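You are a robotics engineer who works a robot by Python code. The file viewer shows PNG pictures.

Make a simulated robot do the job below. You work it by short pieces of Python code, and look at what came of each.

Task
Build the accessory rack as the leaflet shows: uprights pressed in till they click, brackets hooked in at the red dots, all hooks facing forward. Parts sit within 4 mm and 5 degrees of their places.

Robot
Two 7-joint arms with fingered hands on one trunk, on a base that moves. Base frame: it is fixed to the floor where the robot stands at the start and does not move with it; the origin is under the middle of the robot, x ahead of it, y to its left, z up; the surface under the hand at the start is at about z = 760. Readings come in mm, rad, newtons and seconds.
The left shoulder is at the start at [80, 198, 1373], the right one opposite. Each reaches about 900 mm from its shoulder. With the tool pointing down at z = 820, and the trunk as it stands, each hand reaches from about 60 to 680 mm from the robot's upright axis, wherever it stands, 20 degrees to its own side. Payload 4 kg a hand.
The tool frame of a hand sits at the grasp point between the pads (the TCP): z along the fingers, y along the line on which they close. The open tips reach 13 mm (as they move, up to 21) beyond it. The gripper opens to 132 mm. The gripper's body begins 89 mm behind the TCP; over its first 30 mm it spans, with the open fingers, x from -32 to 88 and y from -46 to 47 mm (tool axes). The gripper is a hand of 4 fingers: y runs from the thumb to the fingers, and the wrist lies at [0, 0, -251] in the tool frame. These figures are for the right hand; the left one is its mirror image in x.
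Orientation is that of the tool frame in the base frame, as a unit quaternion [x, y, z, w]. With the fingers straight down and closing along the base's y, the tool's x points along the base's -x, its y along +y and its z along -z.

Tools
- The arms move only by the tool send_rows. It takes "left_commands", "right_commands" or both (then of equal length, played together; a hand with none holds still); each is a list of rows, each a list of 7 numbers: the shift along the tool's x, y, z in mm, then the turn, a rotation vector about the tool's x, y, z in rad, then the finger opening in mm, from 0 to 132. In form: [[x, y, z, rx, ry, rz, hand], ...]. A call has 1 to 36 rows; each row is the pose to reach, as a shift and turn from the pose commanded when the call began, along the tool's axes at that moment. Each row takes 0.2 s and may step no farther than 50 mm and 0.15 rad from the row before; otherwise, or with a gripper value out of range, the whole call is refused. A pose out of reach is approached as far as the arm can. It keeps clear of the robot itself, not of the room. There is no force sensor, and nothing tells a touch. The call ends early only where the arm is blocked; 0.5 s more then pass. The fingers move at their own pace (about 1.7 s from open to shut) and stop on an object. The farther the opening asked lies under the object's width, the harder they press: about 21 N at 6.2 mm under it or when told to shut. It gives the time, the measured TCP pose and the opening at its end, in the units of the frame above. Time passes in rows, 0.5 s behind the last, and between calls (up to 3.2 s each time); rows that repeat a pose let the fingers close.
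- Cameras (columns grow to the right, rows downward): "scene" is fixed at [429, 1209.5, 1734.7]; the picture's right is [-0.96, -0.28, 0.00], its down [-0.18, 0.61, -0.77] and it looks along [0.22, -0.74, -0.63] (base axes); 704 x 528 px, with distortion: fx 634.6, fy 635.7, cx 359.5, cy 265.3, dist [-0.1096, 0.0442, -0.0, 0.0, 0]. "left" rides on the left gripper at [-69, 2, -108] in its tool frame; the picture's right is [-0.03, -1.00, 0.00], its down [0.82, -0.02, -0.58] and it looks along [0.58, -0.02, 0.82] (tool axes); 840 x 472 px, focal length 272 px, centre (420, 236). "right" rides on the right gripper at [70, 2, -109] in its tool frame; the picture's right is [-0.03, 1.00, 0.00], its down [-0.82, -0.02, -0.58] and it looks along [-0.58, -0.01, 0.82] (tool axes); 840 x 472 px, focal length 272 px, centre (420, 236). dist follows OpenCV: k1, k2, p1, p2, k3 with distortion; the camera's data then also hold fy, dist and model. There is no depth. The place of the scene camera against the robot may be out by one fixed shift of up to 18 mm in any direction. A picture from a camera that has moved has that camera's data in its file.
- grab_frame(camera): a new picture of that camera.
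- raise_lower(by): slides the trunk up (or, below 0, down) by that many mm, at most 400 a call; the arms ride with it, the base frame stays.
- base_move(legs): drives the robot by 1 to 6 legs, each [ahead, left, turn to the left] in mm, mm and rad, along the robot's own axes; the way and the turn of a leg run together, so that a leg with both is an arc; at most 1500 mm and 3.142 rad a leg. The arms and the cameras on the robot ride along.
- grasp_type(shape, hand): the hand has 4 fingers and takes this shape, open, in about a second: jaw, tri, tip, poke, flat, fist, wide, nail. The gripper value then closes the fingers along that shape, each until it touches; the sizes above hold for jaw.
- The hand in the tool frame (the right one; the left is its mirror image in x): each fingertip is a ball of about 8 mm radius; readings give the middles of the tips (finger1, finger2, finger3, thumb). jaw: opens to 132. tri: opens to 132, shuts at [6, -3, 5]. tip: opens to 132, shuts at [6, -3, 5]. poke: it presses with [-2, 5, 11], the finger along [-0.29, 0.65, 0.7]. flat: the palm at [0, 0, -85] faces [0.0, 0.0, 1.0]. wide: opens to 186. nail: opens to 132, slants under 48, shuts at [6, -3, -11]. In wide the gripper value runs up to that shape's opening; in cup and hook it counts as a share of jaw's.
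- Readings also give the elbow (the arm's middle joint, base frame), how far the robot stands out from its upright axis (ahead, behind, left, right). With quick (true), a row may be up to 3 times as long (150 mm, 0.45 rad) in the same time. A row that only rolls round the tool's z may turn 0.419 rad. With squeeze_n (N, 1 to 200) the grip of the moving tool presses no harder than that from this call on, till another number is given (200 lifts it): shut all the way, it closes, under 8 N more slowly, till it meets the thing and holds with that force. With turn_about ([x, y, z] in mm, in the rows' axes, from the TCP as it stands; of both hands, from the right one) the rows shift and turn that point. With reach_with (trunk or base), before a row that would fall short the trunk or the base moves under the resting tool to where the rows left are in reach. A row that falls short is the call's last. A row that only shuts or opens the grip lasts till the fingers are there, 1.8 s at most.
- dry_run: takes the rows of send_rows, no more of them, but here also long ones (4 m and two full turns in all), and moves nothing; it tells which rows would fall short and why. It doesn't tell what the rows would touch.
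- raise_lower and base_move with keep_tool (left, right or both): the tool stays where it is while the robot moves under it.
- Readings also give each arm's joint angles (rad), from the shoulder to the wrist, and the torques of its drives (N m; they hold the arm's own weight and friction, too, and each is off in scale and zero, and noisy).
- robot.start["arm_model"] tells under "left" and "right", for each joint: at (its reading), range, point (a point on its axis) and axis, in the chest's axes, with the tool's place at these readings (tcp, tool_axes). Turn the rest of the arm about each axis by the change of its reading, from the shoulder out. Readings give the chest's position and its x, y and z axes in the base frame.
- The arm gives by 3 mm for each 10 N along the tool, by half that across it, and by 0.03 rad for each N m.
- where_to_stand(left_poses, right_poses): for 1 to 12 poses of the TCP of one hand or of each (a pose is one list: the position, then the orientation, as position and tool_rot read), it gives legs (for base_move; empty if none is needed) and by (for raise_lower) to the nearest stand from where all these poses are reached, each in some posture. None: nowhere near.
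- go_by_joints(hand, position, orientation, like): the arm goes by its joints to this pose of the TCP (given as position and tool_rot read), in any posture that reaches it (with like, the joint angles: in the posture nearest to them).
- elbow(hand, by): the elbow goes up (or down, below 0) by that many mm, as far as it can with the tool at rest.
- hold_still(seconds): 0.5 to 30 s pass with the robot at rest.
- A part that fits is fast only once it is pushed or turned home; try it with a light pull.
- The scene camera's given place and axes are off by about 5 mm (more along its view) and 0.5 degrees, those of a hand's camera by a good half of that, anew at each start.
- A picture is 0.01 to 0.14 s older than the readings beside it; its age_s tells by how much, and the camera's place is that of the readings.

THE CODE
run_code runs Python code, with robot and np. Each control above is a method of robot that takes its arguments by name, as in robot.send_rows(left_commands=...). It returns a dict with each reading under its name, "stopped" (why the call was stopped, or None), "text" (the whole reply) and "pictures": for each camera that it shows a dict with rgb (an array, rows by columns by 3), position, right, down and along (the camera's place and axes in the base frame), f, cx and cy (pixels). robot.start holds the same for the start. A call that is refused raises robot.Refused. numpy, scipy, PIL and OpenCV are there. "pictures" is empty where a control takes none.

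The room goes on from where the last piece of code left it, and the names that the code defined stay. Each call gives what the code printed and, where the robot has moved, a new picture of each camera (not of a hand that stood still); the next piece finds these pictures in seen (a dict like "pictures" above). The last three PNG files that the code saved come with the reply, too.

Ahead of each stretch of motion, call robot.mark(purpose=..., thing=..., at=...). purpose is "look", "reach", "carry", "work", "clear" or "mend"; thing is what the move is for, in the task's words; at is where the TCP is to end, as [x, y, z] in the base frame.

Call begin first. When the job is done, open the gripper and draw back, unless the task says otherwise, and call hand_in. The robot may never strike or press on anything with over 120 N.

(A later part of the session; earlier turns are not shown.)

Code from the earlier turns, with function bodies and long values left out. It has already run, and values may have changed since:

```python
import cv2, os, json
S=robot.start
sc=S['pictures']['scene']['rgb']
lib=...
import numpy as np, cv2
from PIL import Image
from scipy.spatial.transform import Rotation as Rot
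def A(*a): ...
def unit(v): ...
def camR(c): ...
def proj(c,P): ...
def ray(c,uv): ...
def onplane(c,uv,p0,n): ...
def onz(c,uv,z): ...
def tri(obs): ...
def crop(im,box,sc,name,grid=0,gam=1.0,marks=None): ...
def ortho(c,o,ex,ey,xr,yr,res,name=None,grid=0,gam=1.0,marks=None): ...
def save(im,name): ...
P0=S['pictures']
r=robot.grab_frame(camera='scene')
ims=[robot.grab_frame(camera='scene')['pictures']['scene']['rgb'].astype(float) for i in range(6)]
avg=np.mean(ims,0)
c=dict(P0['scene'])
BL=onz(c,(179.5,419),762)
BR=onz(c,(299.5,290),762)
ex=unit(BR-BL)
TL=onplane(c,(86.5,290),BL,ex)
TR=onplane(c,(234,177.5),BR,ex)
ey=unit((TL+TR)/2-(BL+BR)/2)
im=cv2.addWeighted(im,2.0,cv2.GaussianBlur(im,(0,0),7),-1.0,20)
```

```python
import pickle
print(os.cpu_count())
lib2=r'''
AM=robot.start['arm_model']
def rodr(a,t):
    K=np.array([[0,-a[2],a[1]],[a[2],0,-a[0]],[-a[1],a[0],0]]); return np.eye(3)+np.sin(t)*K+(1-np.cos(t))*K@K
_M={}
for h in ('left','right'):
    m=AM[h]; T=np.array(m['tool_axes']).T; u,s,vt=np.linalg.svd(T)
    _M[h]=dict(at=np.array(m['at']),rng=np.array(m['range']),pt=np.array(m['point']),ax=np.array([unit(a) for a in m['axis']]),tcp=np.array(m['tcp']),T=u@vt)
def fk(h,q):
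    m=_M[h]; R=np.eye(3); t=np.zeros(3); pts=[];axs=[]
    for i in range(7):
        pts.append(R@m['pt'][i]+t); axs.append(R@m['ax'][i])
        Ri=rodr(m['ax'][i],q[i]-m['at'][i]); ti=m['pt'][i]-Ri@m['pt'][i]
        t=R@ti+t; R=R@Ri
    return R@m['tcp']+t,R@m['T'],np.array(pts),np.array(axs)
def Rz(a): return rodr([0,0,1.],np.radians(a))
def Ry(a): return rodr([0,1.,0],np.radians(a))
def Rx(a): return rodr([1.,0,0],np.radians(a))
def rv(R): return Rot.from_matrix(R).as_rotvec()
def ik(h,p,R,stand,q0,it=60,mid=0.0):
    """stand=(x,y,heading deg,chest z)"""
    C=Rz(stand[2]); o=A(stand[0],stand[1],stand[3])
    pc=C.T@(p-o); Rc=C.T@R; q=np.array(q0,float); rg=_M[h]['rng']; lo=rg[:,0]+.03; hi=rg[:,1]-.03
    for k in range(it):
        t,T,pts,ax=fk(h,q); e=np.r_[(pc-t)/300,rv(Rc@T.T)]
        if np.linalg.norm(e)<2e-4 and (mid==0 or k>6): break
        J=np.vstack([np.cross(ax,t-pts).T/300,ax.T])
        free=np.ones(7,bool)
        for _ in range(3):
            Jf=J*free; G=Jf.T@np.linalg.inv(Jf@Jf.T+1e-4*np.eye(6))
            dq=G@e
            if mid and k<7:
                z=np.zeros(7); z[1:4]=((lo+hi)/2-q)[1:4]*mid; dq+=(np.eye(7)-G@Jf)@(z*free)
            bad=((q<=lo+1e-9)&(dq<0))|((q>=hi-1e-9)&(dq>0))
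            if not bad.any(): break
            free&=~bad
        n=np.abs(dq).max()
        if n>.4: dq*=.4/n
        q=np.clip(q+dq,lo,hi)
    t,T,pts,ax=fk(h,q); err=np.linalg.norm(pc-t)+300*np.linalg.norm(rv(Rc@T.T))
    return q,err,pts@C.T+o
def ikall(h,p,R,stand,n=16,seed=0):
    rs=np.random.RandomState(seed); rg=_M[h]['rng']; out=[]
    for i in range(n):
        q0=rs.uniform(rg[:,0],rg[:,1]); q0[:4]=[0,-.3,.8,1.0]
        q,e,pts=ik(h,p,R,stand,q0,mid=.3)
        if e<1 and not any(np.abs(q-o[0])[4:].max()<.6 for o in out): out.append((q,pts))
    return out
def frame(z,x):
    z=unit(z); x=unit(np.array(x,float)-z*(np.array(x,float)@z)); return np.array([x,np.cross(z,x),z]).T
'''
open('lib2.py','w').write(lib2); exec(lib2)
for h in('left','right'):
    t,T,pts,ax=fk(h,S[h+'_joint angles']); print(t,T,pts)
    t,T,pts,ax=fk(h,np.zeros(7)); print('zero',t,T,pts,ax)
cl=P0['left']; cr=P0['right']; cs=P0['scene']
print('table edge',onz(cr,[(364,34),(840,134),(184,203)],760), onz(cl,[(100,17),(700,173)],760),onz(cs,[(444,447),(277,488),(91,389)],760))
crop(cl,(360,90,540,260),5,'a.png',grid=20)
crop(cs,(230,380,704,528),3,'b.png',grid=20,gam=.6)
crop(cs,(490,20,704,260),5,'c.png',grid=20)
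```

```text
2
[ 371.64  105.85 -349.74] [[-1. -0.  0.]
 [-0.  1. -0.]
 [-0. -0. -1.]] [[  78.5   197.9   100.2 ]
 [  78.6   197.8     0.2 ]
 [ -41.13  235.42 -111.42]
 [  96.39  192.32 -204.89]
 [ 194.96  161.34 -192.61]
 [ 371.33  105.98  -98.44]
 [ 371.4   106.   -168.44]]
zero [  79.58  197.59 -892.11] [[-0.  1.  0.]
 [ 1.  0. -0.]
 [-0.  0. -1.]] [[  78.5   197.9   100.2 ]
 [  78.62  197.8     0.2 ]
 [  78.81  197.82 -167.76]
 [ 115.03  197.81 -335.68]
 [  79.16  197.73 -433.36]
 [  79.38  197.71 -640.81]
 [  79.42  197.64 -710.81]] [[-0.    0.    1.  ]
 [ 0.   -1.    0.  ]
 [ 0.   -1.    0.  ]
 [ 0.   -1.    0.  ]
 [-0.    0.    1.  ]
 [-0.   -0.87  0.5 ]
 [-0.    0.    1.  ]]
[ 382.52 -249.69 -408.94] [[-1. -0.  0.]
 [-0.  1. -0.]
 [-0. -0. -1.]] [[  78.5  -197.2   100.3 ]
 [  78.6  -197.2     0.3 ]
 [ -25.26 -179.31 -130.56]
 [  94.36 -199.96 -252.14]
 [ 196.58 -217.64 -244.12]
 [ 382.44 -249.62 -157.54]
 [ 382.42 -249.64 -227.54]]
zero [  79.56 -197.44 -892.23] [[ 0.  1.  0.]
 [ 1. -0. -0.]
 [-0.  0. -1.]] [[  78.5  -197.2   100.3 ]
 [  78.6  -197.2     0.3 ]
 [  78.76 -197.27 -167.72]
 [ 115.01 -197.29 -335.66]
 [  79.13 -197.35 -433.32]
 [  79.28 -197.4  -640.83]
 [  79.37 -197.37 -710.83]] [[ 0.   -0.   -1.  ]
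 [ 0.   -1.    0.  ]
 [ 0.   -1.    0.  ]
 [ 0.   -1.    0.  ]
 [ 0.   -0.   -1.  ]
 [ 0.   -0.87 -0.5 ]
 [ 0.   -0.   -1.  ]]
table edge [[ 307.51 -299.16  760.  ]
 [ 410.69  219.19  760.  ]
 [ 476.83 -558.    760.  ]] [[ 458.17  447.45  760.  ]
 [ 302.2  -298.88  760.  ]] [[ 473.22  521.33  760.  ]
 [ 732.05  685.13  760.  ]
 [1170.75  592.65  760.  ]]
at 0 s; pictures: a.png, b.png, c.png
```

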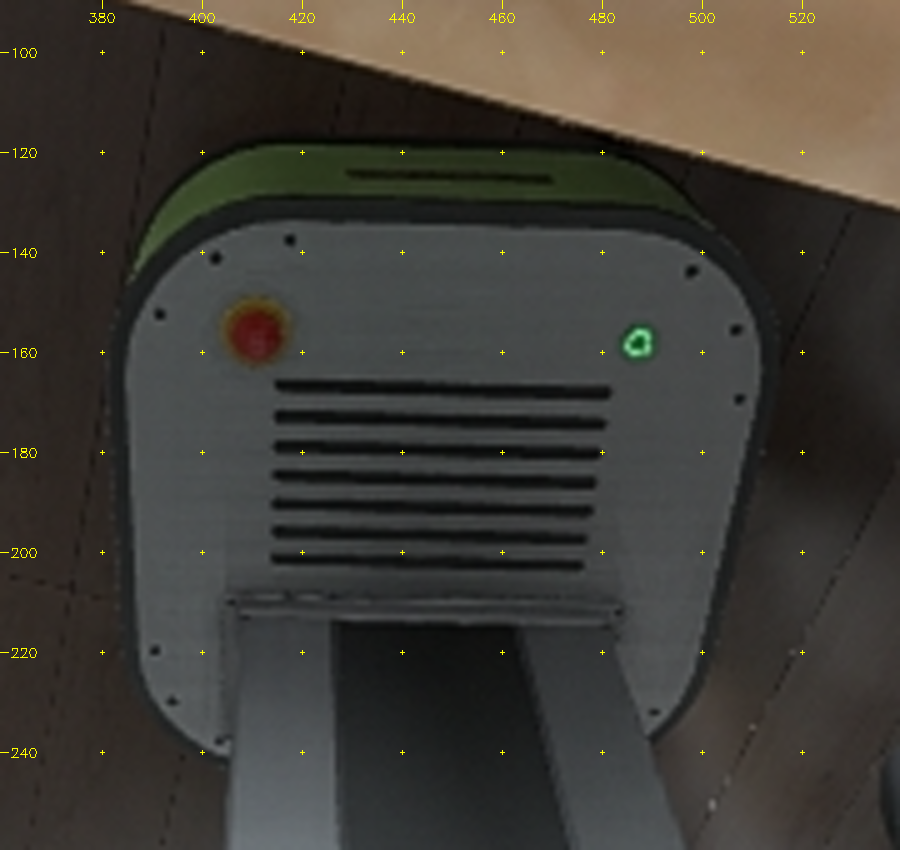

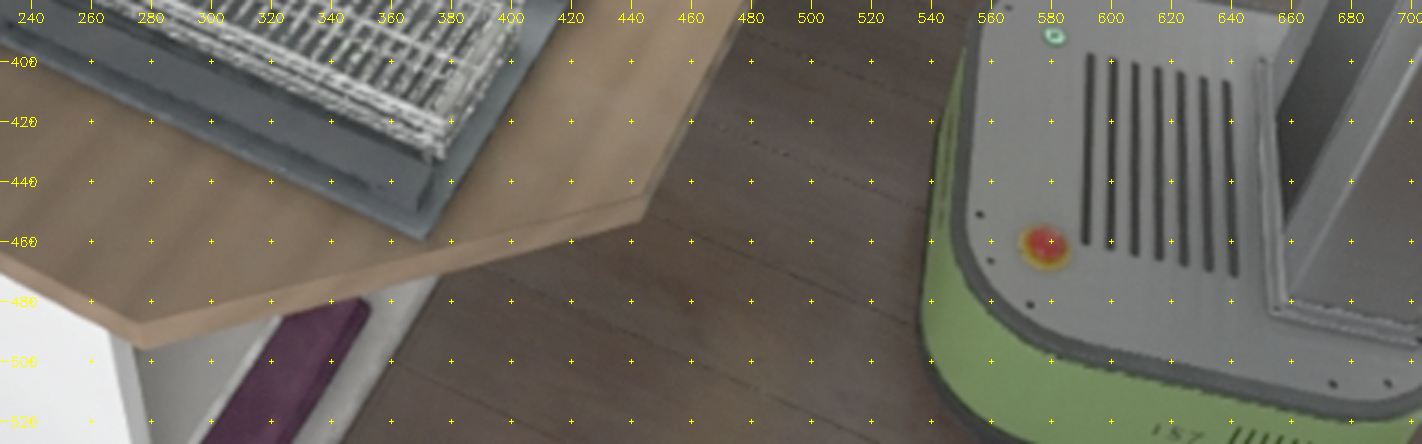

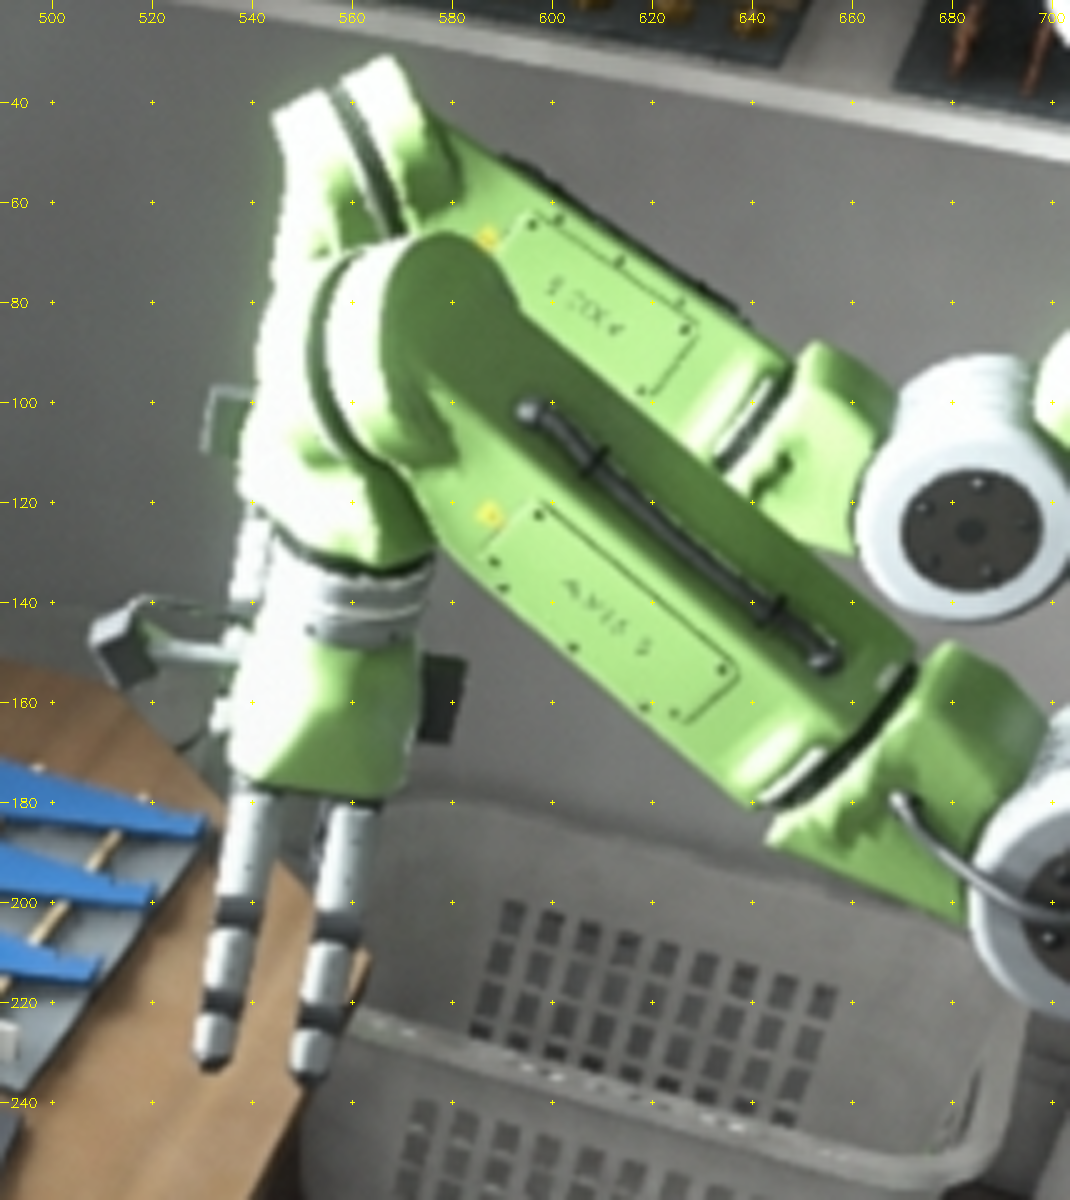

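```python
print('floor edge of cabinet',onz(cs,[(375,470),(343,528)],0),onz(cs,[(375,470),(343,528)],80))
print('estop',tri([(cs,(578,461.5)),(cl,(410.5,156))]),tri([(cs,(581,391.5)),(cl,(487,158))]))
crop(cs,(360,205,510,350),9,'a.png',grid=10,gam=.7)
crop(cs,(260,285,450,385),8,'b.png',grid=10,gam=.7)
crop(cr,(490,180,830,330),4.5,'c.png',grid=20,gam=.7)
print(robot.dry_run(left_commands=[[0,0,0,0,0,1.5,132],[0,0,0,0,0,3.0,132]]))
```

```text
floor edge of cabinet [[698.69 128.96   0.  ]
 [735.76 342.87   0.  ]] [[686.26 178.8   80.  ]
 [721.61 382.83  80.  ]]
estop (array([143.84, 128.8 , 273.84]), [[-2.1, 0.2], [0.3, 1.7]]) (array([ 145.04, -116.24,  278.46]), [[-1.9, 0.4], [0.2, 1.8]])
{'stopped': None, 'text': 'left hand would fall short: row 1, 2 (row 1: joint 3, 7 at its end (1 is at the shoulder); short by 2.0 mm and 0.908 rad; another posture of the arm reaches the last pose; with reach_with the robot looks for a place from which the rows are in reach)\nleft fingertips at the last pose, as now bent (base frame): [[366.0, 30.0, 1018.0], [401.0, 35.0, 1018.0], [380.0, 182.0, 1018.0], [345.0, 176.0, 1018.0]]', 'left hand would fall short': 'row 1, 2 (row 1: joint 3, 7 at its end (1 is at the shoulder); short by 2.0 mm and 0.908 rad; another posture of the arm reaches the last pose; with reach_with the robot looks for a place from which the rows are in reach)', 'left fingertips at the last pose, as now bent (base frame)': [[366.0, 30.0, 1018.0], [401.0, 35.0, 1018.0], [380.0, 182.0, 1018.0], [345.0, 176.0, 1018.0]], 'pictures': {}}
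at 0 s; pictures: scene, a.png, b.png, c.png
```

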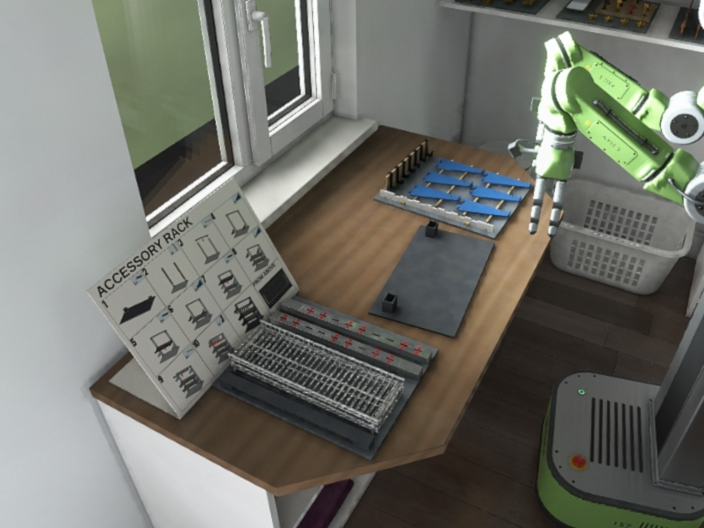

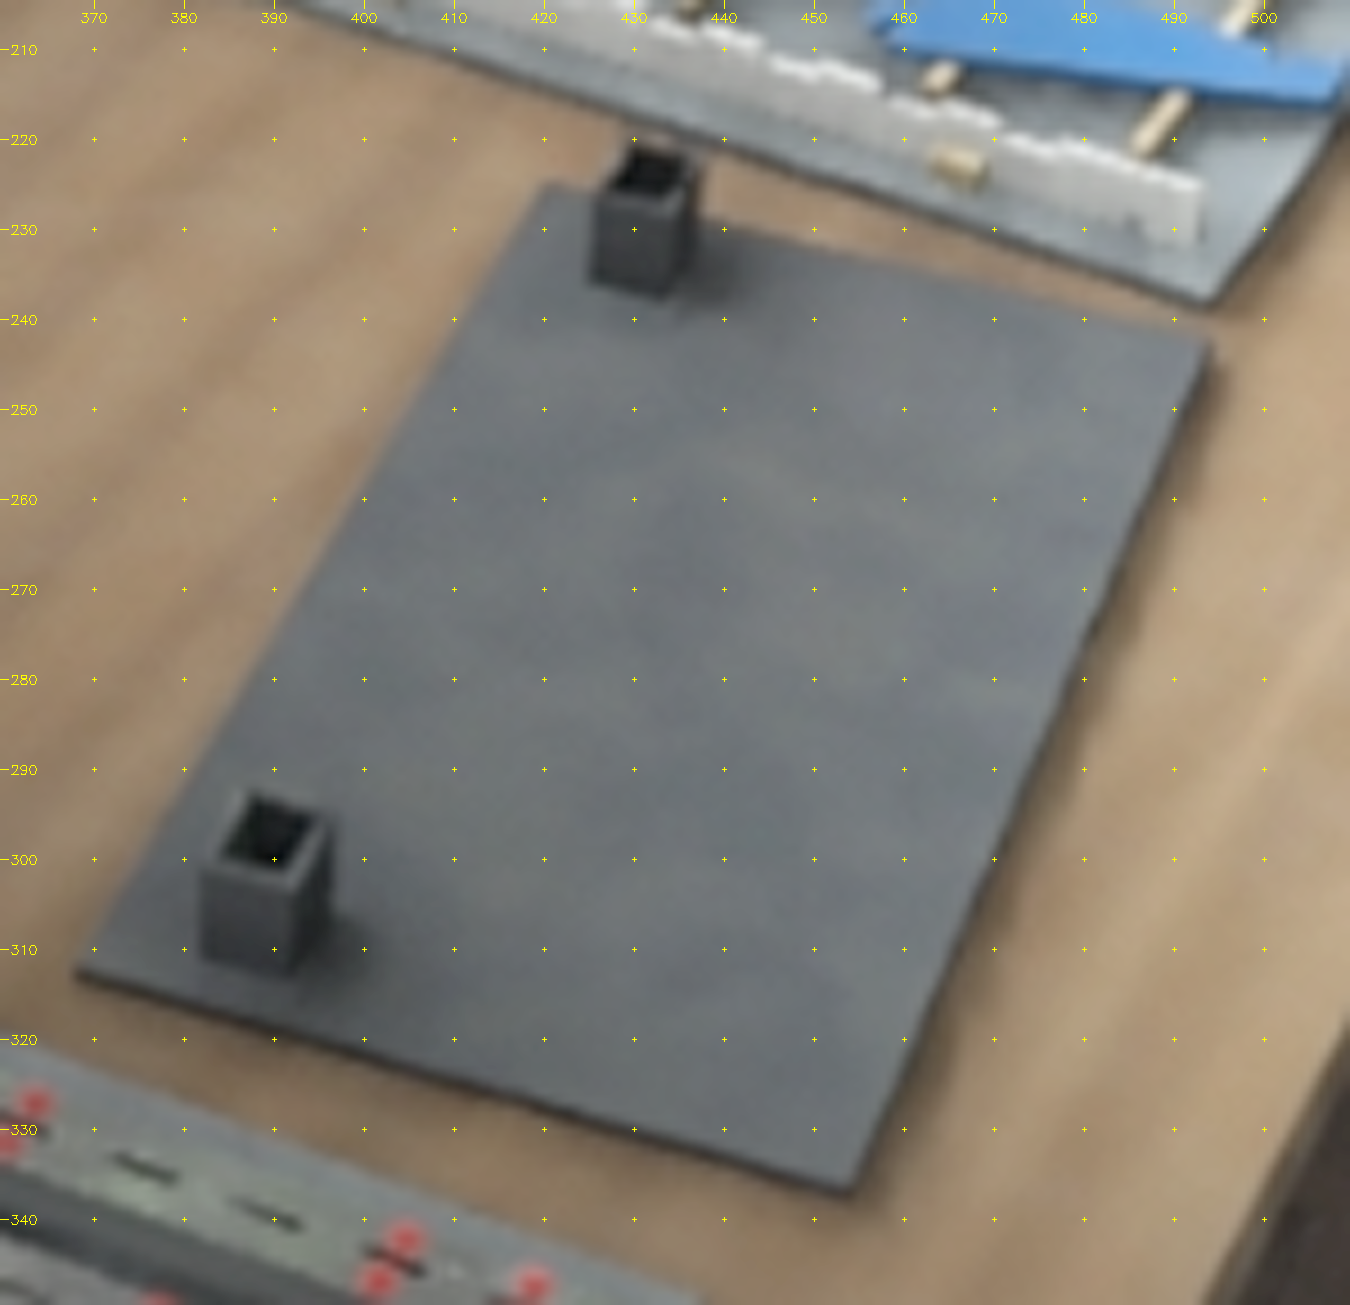

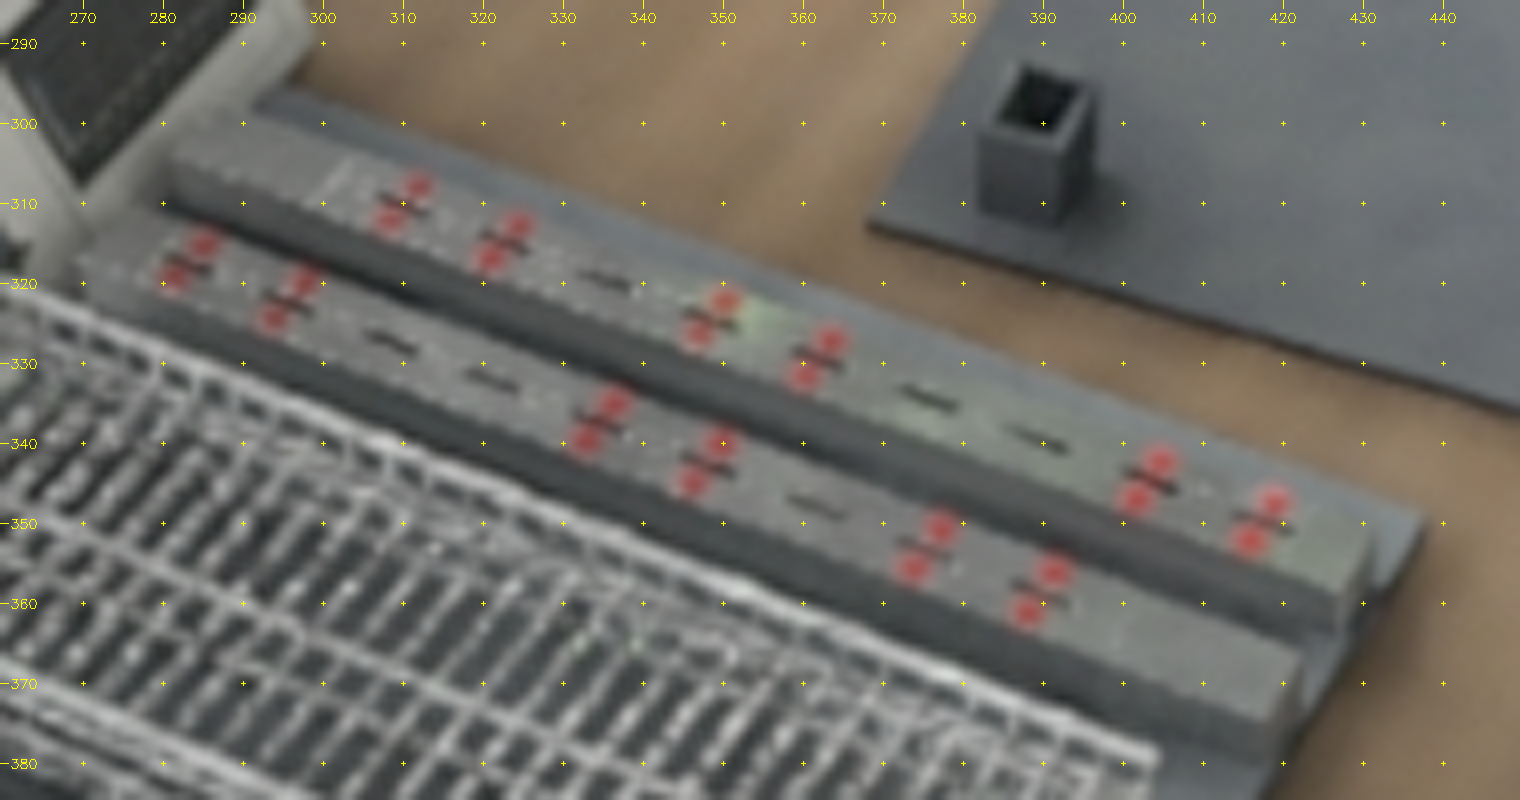

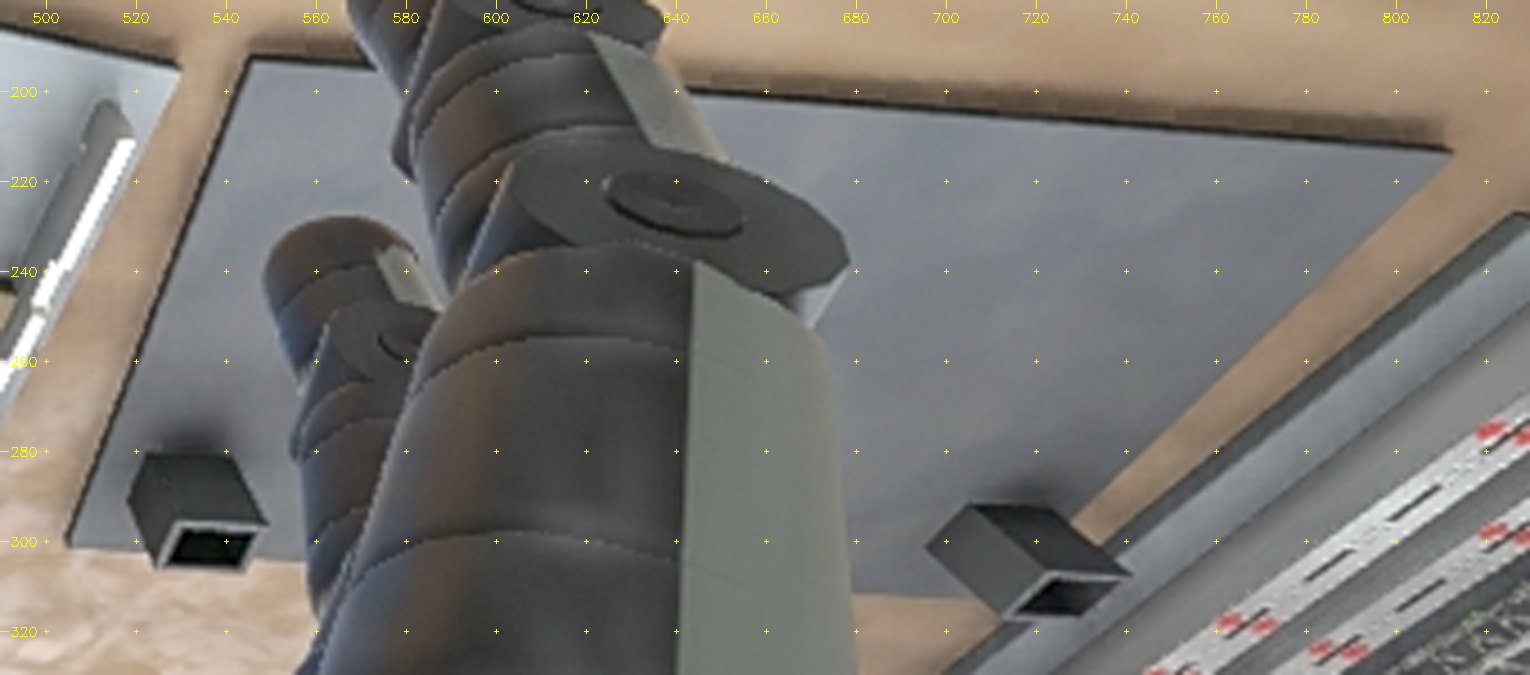

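```python
from scipy.optimize import least_squares
pairs={
 'plFR':[(cs,(494.3,242.3)),(cr,(545.5,193))],
 'plFL':[(cs,(454,336.2)),(cr,(812.5,213.5))],
 'plBR':[(cs,(419.7,224.7)),(cr,(505,301))],
 'trFL':[(cs,(494,238)),(cr,(529.5,195))],
 'sLc':[(cs,(389.3,297)),(cr,(726.5,311.7))],
 'sRc':[(cs,(431.7,223.3)),(cr,(536.7,301))],
 'dA1r':[(cs,(312,308)),(cr,(704.5,361))],
 'dA1l':[(cs,(308.5,312.2)),(cr,(711,361.5))],
 'dA4r':[(cs,(350.3,322.3)),(cr,(746.5,330))],
 'dA5r':[(cs,(363.5,327.3)),(cr,(763,318))],
 'dA5l':[(cs,(360.3,331.6)),(cr,(770.5,318.6))],
 'dA8r':[(cs,(404.7,342.5)),(cr,(821,275.3))],
 'dA8l':[(cs,(401.8,347)),(cr,(829.2,276.3))],
 'dB9r':[(cs,(285.2,315.2)),(cr,(710,373.7))],
 'dB5r':[(cs,(336.5,335.2)),(cr,(766.5,335.5))],
 'dB4l':[(cs,(346.3,345)),(cr,(791,324.5))],
 'dB2r':[(cs,(377.3,350.8)),(cr,(821.5,298))],
 'dB2l':[(cs,(374,355.5)),(cr,(829.7,298.7))],
 'estop':[(cs,(578,461.5)),(cl,(410.5,156))],'led':[(cs,(581,391.5)),(cl,(487,158))]}
def adj(c,x):
    c=dict(c); R=camR(c)@Rot.from_rotvec(x[3:6]).as_matrix().T
    c['position']=np.array(c['position'])+x[:3]; c['right'],c['down'],c['along']=R; return c
def res(x,pr=False):
    m={id(cs):adj(cs,x[:6]),id(cr):adj(cr,x[6:12]),id(cl):adj(cl,x[12:])}; r=[]
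    for k,o in pairs.items():
        o2=[(m[id(c)],uv) for c,uv in o]; P,e=tri(o2)
        if pr: print(k,P,e)
        for c,uv in o2: r+=list((proj(c,P)-uv)/.5)
    return np.r_[r,x[:3]/12,x[3:6]/.008,x[6:9]/2.5,x[9:12]/.005,x[12:15]/2.5,x[15:]/.005]
s=least_squares(res,np.zeros(18),x_scale=[1,1,1,.001,.001,.001]*3); print(np.round(s.x,4).tolist()); res(s.x,True);
cs1=adj(cs,s.x[:6])
print(onz(cs1,[(281,304.5),(285,298.5),(431,352),(427.5,358.5),(422,366),(419,374),(268,319)],787))
```

```text
[-2.0208, 0.0298, -0.4625, 0.0045, -0.0055, 0.0021, -0.0013, -0.0399, 0.0883, -0.0019, 0.0027, -0.0017, 0.089, 0.0387, -0.0682, 0.0004, -0.0004, 0.0005]
plFR [469.99 -97.08 767.11] [[-0.1, -0.1], [0.1, -0.4]]
plFL [509.51 255.69 767.57] [[0.1, 0.1], [-0.1, 0.2]]
plBR [ 666.3  -117.49  767.26] [[0.0, 0.0], [-0.0, 0.1]]
trFL [ 472.86 -115.95  766.25] [[-0.1, -0.1], [0.1, -0.2]]
sLc [663.19 210.11 800.06] [[0.3, 0.3], [-0.2, 0.6]]
sRc [629.83 -85.21 800.85] [[0.1, 0.2], [-0.1, 0.4]]
dA1r [820.14 276.61 787.4 ] [[-0.1, -0.2], [0.0, -0.2]]
dA1l [823.07 290.77 786.95] [[-0.1, -0.2], [0.0, -0.2]]
dA4r [727.15 294.87 786.7 ] [[-0.1, -0.1], [0.1, -0.2]]
dA5r [696.06 301.25 786.53] [[-0.1, -0.1], [0.0, -0.1]]
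dA5l [698.7  315.24 786.28] [[0.0, 0.0], [-0.0, 0.0]]
dA8r [602.5  319.42 785.97] [[-0.0, -0.0], [0.0, -0.0]]
dA8l [605.15 333.22 785.79] [[0.0, 0.0], [-0.0, 0.0]]
dB9r [867.66 314.24 787.24] [[-0.0, -0.0], [0.0, -0.1]]
dB5r [743.42 339.27 786.81] [[-0.1, -0.1], [0.1, -0.2]]
dB4l [715.16 360.1  786.39] [[0.0, 0.0], [-0.0, 0.1]]
dB2r [650.28 357.79 786.51] [[-0.0, -0.0], [0.0, -0.1]]
dB2l [652.89 372.14 786.4 ] [[0.1, 0.1], [-0.1, 0.2]]
estop [146.26 130.15 263.54] [[-0.1, 0.0], [0.0, 0.1]]
led [ 147.3  -117.54  265.82] [[0.1, -0.0], [-0.0, -0.1]]
[[889.06 285.29 787.  ]
 [887.86 264.67 787.  ]
 [544.99 331.37 787.  ]
 [548.13 350.56 787.  ]
 [554.43 373.01 787.  ]
 [555.61 394.86 787.  ]
 [898.77 335.46 787.  ]]
at 0 s; pictures: none, as the robot has not moved
```

```python
lib3=r'''
import pickle
from scipy.spatial.transform import Slerp
def qR(q): return Rot.from_quat(q).as_matrix()
def pose(h,r=None):
    r=r or ST['r']; return np.array(r[h+'_position'],float),qR(r[h+'_tool_rot'])
def stand_now():
    r=ST['r']; c=r['chest position']; ax=r['chest axes'][0]; return (c[0],c[1],np.degrees(np.arctan2(ax[1],ax[0])),c[2])
def note(r,quiet=False):
    if 'left_position' in r:
        ST['r']=r; LOG.append({k:v for k,v in r.items() if k!='pictures'})
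    if r.get('stopped'): print('STOPPED',r['stopped'])
    return r
def show(*hs):
    r=ST['r']
    for h in hs or ('left','right'):
        p,R=pose(h); print(h,'p',p,'x',np.round(R[:,0],4).tolist(),'z',np.round(R[:,2],4).tolist(),'w',r[h+'_gripper_width'],'q',np.array(r[h+'_joint angles']),'elb',r[h+'_elbow'])
    print('t',r['time_s'],'stand',np.round(stand_now(),1))
def snap(*cams):
    out=[]
    for cn in cams:
        c=dict(robot.grab_frame(camera=cn)['pictures'][cn]); c['name']=cn; c['id']=len(PICS); c['read']={k:v for k,v in ST['r'].items() if k not in('pictures','text')}
        PICS.append(c); out.append(c); print('pic',c['id'],cn)
        pickle.dump(c,open('pic%03d.pkl'%c['id'],'wb'))
    return out if len(out)>1 else out[0]
def dense(wps,n=60):
    """wps: list of (p,R,g); straight pieces with rounded corners"""
    P=[];Q=[];G=[]
    for (p0,R0,g0),(p1,R1,g1) in zip(wps[:-1],wps[1:]):
        w=rv(R1@R0.T)
        for s in np.arange(n)/n:
            P.append(p0+(p1-p0)*s);Q.append(Rot.from_rotvec(w*s).as_matrix()@R0);G.append(g1)
    P.append(wps[-1][0]);Q.append(wps[-1][1]);G.append(wps[-1][2])
    return np.array(P),np.array(Q),np.array(G,float)
def sample(wps,v=40,w=.13,n=None,ease=True,smooth=1):
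    P,Q,G=dense([(np.array(p,float),R,g) for p,R,g in wps])
    d=np.maximum(np.linalg.norm(np.diff(P,axis=0),axis=1)/v,Rot.from_matrix(Q[1:]@Q[:-1].transpose(0,2,1)).magnitude()/w)+1e-9
    s=np.r_[0,np.cumsum(d)]; L=s[-1]
    m=max(1,int(np.ceil(L+(1.3 if ease and L>1.5 else 0)-1e-6)))
    if n: m=max(n,m)
    st=np.ones(m)
    if ease and m>=3: st[0]=.6; st[-1]=.35; st[-2]=.75 if m>3 else 1
    u=np.cumsum(st)/st.sum()*L
    out=[]
    for x in u:
        i=min(np.searchsorted(s,x,side='right')-1,len(s)-2); f=np.clip((x-s[i])/(s[i+1]-s[i]),0,1)
        out.append([P[i]+(P[i+1]-P[i])*f,Rot.from_rotvec(rv(Q[i+1]@Q[i].T)*f).as_matrix()@Q[i],G[i]])
    if smooth and len(wps)>2 and m>=4:
        pp=[np.array(wps[0][0],float)]+[o[0] for o in out]
        for i in range(1,m-2): out[i][0]=(pp[i]+2*pp[i+1]+pp[i+2])/4
    return out
def torows(p0,R0,seq):
    rows=[];prev=np.zeros(3)
    for p,R,g in seq:
        w=rv(R0.T@R); a=np.linalg.norm(w)
        if a>1e-6:
            w2=w*(a-2*np.pi)/a
            if np.linalg.norm(w2-prev)<np.linalg.norm(w-prev): w=w2
        prev=w; rows.append([round(float(v),4) for v in np.r_[R0.T@(p-p0),w,g]])
    return rows
def simseq(h,seq,stand=None,q=None,pr=True):
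    stand=stand or stand_now(); q=np.array(ST['r'][h+'_joint angles'] if q is None else q); worst=0;mx=0;zmin=9e9;j6=9
    for i,(p,R,g) in enumerate(seq):
        q2,e,pts=ik(h,p,R,stand,q,mid=.05); worst=max(worst,e); mx=max(mx,np.abs(q2-q).max()); q=q2; zmin=min(zmin,pts[3][2]); j6=min(j6,abs(q[5]))
        if pr==2: print(i,p,q,round(e,1),pts[3])
    if pr: print(h,'rows',len(seq),'worst',round(worst,1),'maxdq',round(mx,2),'min|q6|',round(j6,2),'elbow zmin',round(zmin),'q',q)
    return q,worst,mx
def plan(left=None,right=None,**kw):
    W={h:[(*pose(h),GR[h])]+list(w) for h,w in(('left',left),('right',right)) if w}
    seqs={h:sample(w,**kw) for h,w in W.items()}; n=max(len(s) for s in seqs.values())
    return {h:sample(w,**{**kw,'n':n}) for h,w in W.items()}
def dry(seqs):
    for h,s in seqs.items(): simseq(h,s)
    k=int(np.ceil(max(len(s) for s in seqs.values())/36))
    r=robot.dry_run(**{h+'_commands':torows(*pose(h),s[::-1][::k][::-1]) for h,s in seqs.items()}); print('DRY',r['text'].split('\n')[0] if len(seqs)==1 else r['text']); return r
def run(seqs,**kw):
    n=max(len(s) for s in seqs.values()); base={h:pose(h) for h in seqs}
    k=int(np.ceil(n/36)); m=int(np.ceil(n/k))
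    for i in range(0,n,m):
        r=note(robot.send_rows(**{h+'_commands':torows(*base[h],s[i:i+m]) for h,s in seqs.items()},**kw))
        for h,s in seqs.items():
            e=s[i:i+m][-1]; base[h]=(e[0],e[1]); GR[h]=e[2]; CMD[h]=base[h]
        if r.get('stopped'): break
    for h in seqs:
        p,R=pose(h); print(h,'err',p-CMD[h][0],'rot deg',np.degrees(rv(R@CMD[h][1].T)),'w',r[h+'_gripper_width'])
    return r
def rel(h,steps,**kw):
    """steps: (shift in base axes, turn vector deg in base axes, grip), each from the commanded pose at the call's start"""
    p0,R0=CMD[h]; Rm=pose(h)[1]
    rows=[[round(float(v),5) for v in np.r_[Rm.T@A(d),Rm.T@np.radians(A(w)),g]] for d,w,g in steps]
    r=note(robot.send_rows(**{h+'_commands':rows},**kw)); d,w,g=steps[-1]
    CMD[h]=(p0+A(d),Rot.from_rotvec(np.radians(A(w))).as_matrix()@R0); GR[h]=g
    p,R=pose(h); print(h,'p',p,'err',p-CMD[h][0],'rot deg',np.degrees(rv(R@CMD[h][1].T)),'w',r[h+'_gripper_width'])
    return r
def sync():
    for h in('left','right'): CMD[h]=pose(h)
Z3=(0,0,0)
'''
open('lib3.py','w').write(lib3); exec(lib3)
ST={'r':S};LOG=[];PICS=[];GR={'left':132,'right':132};CMD={};sync()
snap('scene','left','right')
t_=Rz(-11.1)@A(1,0,0); XR=Rz(-6.4)@A(1,0,0); YR=Rz(-6.4)@A(0,1,0); UP=A(0,0,1)
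pA=A(821.6,283.7,781)-42*t_; pB=A(651.6,365,781)+10*t_
sR=A(629.8,-85.2,800); sL=A(663.2,210.1,800)
RA=frame(-UP,t_); RB=frame(-UP,-t_); RI=frame(XR,-UP)
for st in [(150,50,0,1240),(150,50,0,1300),(190,80,0,1300)]:
    print(st)
    for nm,p,R in[('pickA',pA,RA),('insA',sR+[0,0,80],RI),('pickB',pB,RB),('insB',sL+[0,0,80],RI),('bar',A(750,510,780),RB),('barput',A(648,62,1130),frame(-UP,YR))]:
        for q,pts in ikall('left',p,R,st,n=8): print(' ',nm,q,pts[3])
```

```text
pic 0 scene
pic 1 left
pic 2 right
(150, 50, 0, 1240)
  pickA [0.08 0.51 0.89 0.06 2.6  1.76 0.75] [ 481.77  268.01 1100.59]
  pickA [ 0.08  0.51  0.89  0.07  0.55 -1.76 -1.3 ] [ 481.79  268.03 1100.36]
  insA [-1.11 -0.24  0.49  1.3   1.24  1.17 -0.29] [245.   215.37 923.3 ]
  insA [-1.11  0.15 -0.3   1.77 -1.22 -1.17 -2.87] [244.04 217.33 902.54]
  pickB [ 0.26 -0.18  1.45  0.31  2.51  1.94 -2.66] [ 365.87  284.38 1061.07]
  pickB [ 0.26  0.12  0.52  1.28  0.98 -2.49  2.09] [372.88 286.2  960.42]
  insB [-0.05 -0.36 -0.21  2.12  1.91 -0.07 -0.3 ] [109.57 253.98 922.07]
  insB [-0.05 -0.68  0.4   1.77 -0.71  0.11  2.23] [112.23 253.9  938.15]
  bar [ 0.47  0.77  0.57  0.07  2.63  1.69 -2.74] [ 486.14  377.36 1115.88]
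  bar [ 0.47  0.79  0.16  0.67  0.65 -1.97  1.56] [ 476.31  372.39 1053.85]
(150, 50, 0, 1300)
  pickA [0.08 0.61 0.64 0.07 2.68 1.57 0.83] [ 495.08  269.07 1144.03]
  pickA [ 0.08  0.61  0.63  0.07  0.46 -1.57 -1.38] [ 494.75  269.06 1142.99]
  insA [-1.11 -0.14  0.37  1.13  1.11  1.19 -0.08] [250.82 203.61 978.42]
  insA [-1.11  0.19 -0.33  1.55 -1.35 -1.18 -2.63] [248.87 207.57 964.03]
  pickB [ 0.26 -0.12  1.34  0.2   2.62  1.72 -2.55] [ 374.34  286.64 1110.56]
  pickB [ 0.26  0.13  0.42  1.2   0.77 -2.2   1.89] [ 365.41  284.22 1010.15]
  insB [-0.05 -0.59  0.32  1.59 -0.32  0.29  1.73] [126.59 253.12 988.93]
  bar [ 0.47  0.98  0.11  0.15  2.71  1.48 -2.66] [ 501.77  385.24 1162.46]
  bar [ 0.47  0.96 -0.05  0.45  0.49 -1.63  1.4 ] [ 490.14  379.39 1130.01]
(190, 80, 0, 1300)
  pickA [0.03 0.28 0.94 0.19 2.62 1.7  0.83] [ 484.55  283.72 1114.92]
  pickA [ 0.03  0.3   1.    0.07  0.49 -1.63 -1.3 ] [ 489.03  283.87 1129.27]
  insA [-1.25 -0.1   0.36  1.09  1.09  1.36 -0.15] [288.61 218.45 980.34]
  insA [-1.25  0.23 -0.32  1.5  -1.26 -1.35 -2.58] [287.2  222.72 966.01]
  pickB [ 0.21 -0.39  1.47  0.39  2.59  1.78 -2.53] [ 368.05  299.4  1097.53]
  pickB [ 0.21 -0.04  0.48  1.37  0.82 -2.28  1.99] [363.45 298.37 995.48]
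  insB [-0.27 -0.68  0.31  1.66  0.42  0.37  0.99] [140.7  312.9  999.96]
  insB [-0.27 -0.33 -0.39  2.03 -2.49 -0.34 -2.03] [137.06 313.98 990.53]
  bar [ 0.45  0.46  0.82  0.07  2.66  1.6  -2.69] [ 489.64  384.46 1135.4 ]
  bar [ 0.45  0.53  0.24  0.82  0.63 -1.94  1.56] [ 474.62  377.17 1060.56]
at 0 s; pictures: none, as the robot has not moved
```

```python
robot.mark(purpose='reach',thing='first upright',at=[780,292,781])
note(robot.base_move(legs=[[235,70,0]])); sync(); show()
snap('scene','left','right')
hd=Rz(75)@A(1,0,0); zv=hd*np.sin(np.radians(35))-UP*np.cos(np.radians(35)); RV=frame(zv,-hd)
p,R=pose('left'); pm=(p+pA+[0,0,120])/2
sq=plan(left=[(pm,Rz(-95)@R,36),(pA+[0,0,110],RA,36)],right=[(A(560,-235,880),RV,132)],w=.14)
dry(sq)
```

```text
left p [ 612.2  177.4 1021.7] x [-1.0, -0.002, 0.002] z [-0.002, -0.0, -1.0] w 132.1 q [-0.3  -0.85  1.63  1.26  1.92  2.79 -2.49] elb [335.5, 263.5, 1167.4]
right p [ 623.1 -178.6  962.7] x [-1.0, 0.0, 0.002] z [-0.002, 0.0, -1.0] w 131.8 q [ 0.17 -0.68  1.25  1.43  2.02  2.67  0.28] elb [333.2, -131.2, 1125.1]
t 3.2 stand [ 239.    70.8    0.1 1373.1]
pic 3 scene
pic 4 left
pic 5 right
left rows 26 worst 402.9 maxdq 2.54 min|q6| 0.64 elbow zmin 1115 q [ 0.05  0.07  0.74  0.97  0.79 -2.22 -1.02]
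right rows 26 worst 0.0 maxdq 0.12 min|q6| 2.67 elbow zmin 1055 q [ 0.88 -0.43  0.73  1.44  2.43  2.83 -1.7 ]
DRY left hand would fall short: row 6, 7, 8, 9, 10, 11, 12, 13, 14, 15, 16, 17, 18, 19, 20, 21, 22, 23, 24, 25, 26 (row 6: joint 3, 7 at its end (1 is at the shoulder); short by 6.0 mm and 0.087 rad; another posture of the arm reaches the last pose; with reach_with the robot looks for a place from which the rows are in reach)
left fingertips at the last pose, as now bent (base frame): [[747.0, 223.0, 887.0], [782.0, 216.0, 887.0], [810.0, 361.0, 887.0], [775.0, 368.0, 887.0]]
right fingertips at the last pose, as now bent (base frame): [[484.0, -227.0, 867.0], [492.0, -198.0, 887.0], [635.0, -237.0, 888.0], [627.0, -265.0, 867.0]]
at 3 s; pictures: scene, right, left
```

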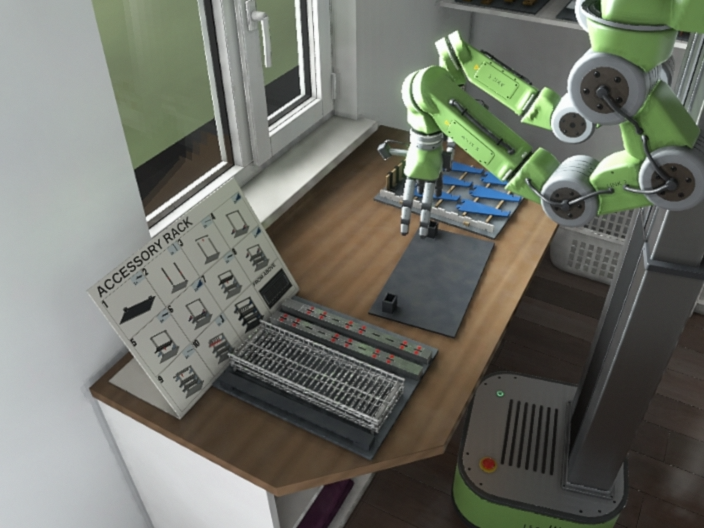

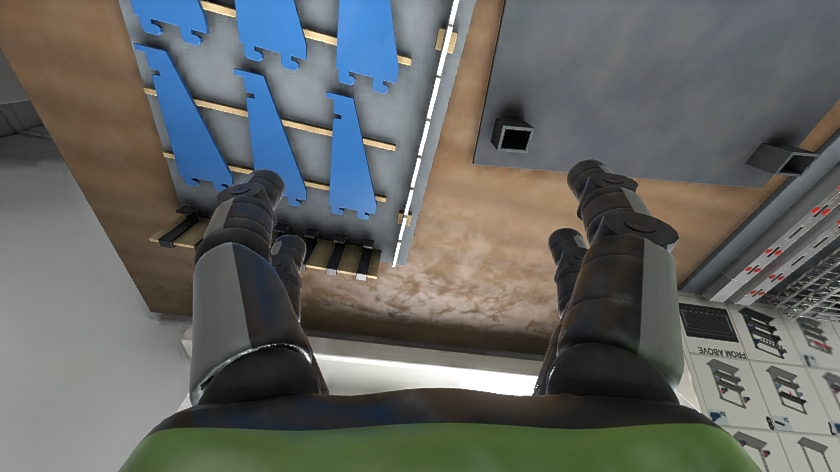

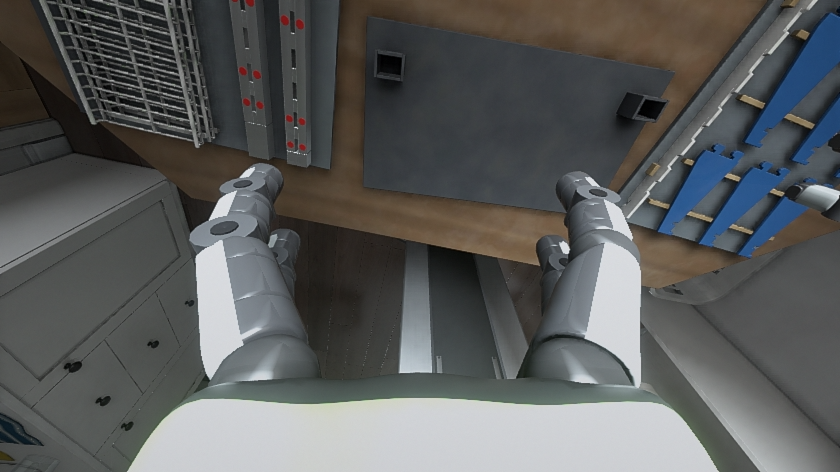

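```python
sq=plan(left=[(pm,Rz(85)@R,36),(pA+[0,0,110],RA,36)],right=[(A(560,-235,880),RV,132)],w=.14)
dry(sq)
crop(PICS[4],(30,0,420,200),4,'a.png',grid=20,gam=.7)
crop(PICS[5],(130,0,560,300),3.5,'b.png',grid=20,gam=.7)
crop(PICS[4],(590,0,840,270),5,'c.png',grid=20,gam=.7)
```

```text
left rows 23 worst 0.0 maxdq 0.18 min|q6| 2.38 elbow zmin 1076 q [0.05 0.24 0.33 1.3  2.25 2.38 0.43]
right rows 23 worst 0.0 maxdq 0.12 min|q6| 2.67 elbow zmin 1055 q [ 0.88 -0.43  0.73  1.44  2.43  2.83 -1.7 ]
DRY every row is in reach
left fingertips at the last pose, as now bent (base frame): [[747.0, 223.0, 887.0], [782.0, 216.0, 887.0], [810.0, 361.0, 887.0], [775.0, 368.0, 887.0]]
right fingertips at the last pose, as now bent (base frame): [[484.0, -227.0, 867.0], [492.0, -198.0, 887.0], [635.0, -237.0, 888.0], [627.0, -265.0, 867.0]]
at 3 s; pictures: scene, a.png, b.png, c.png
```

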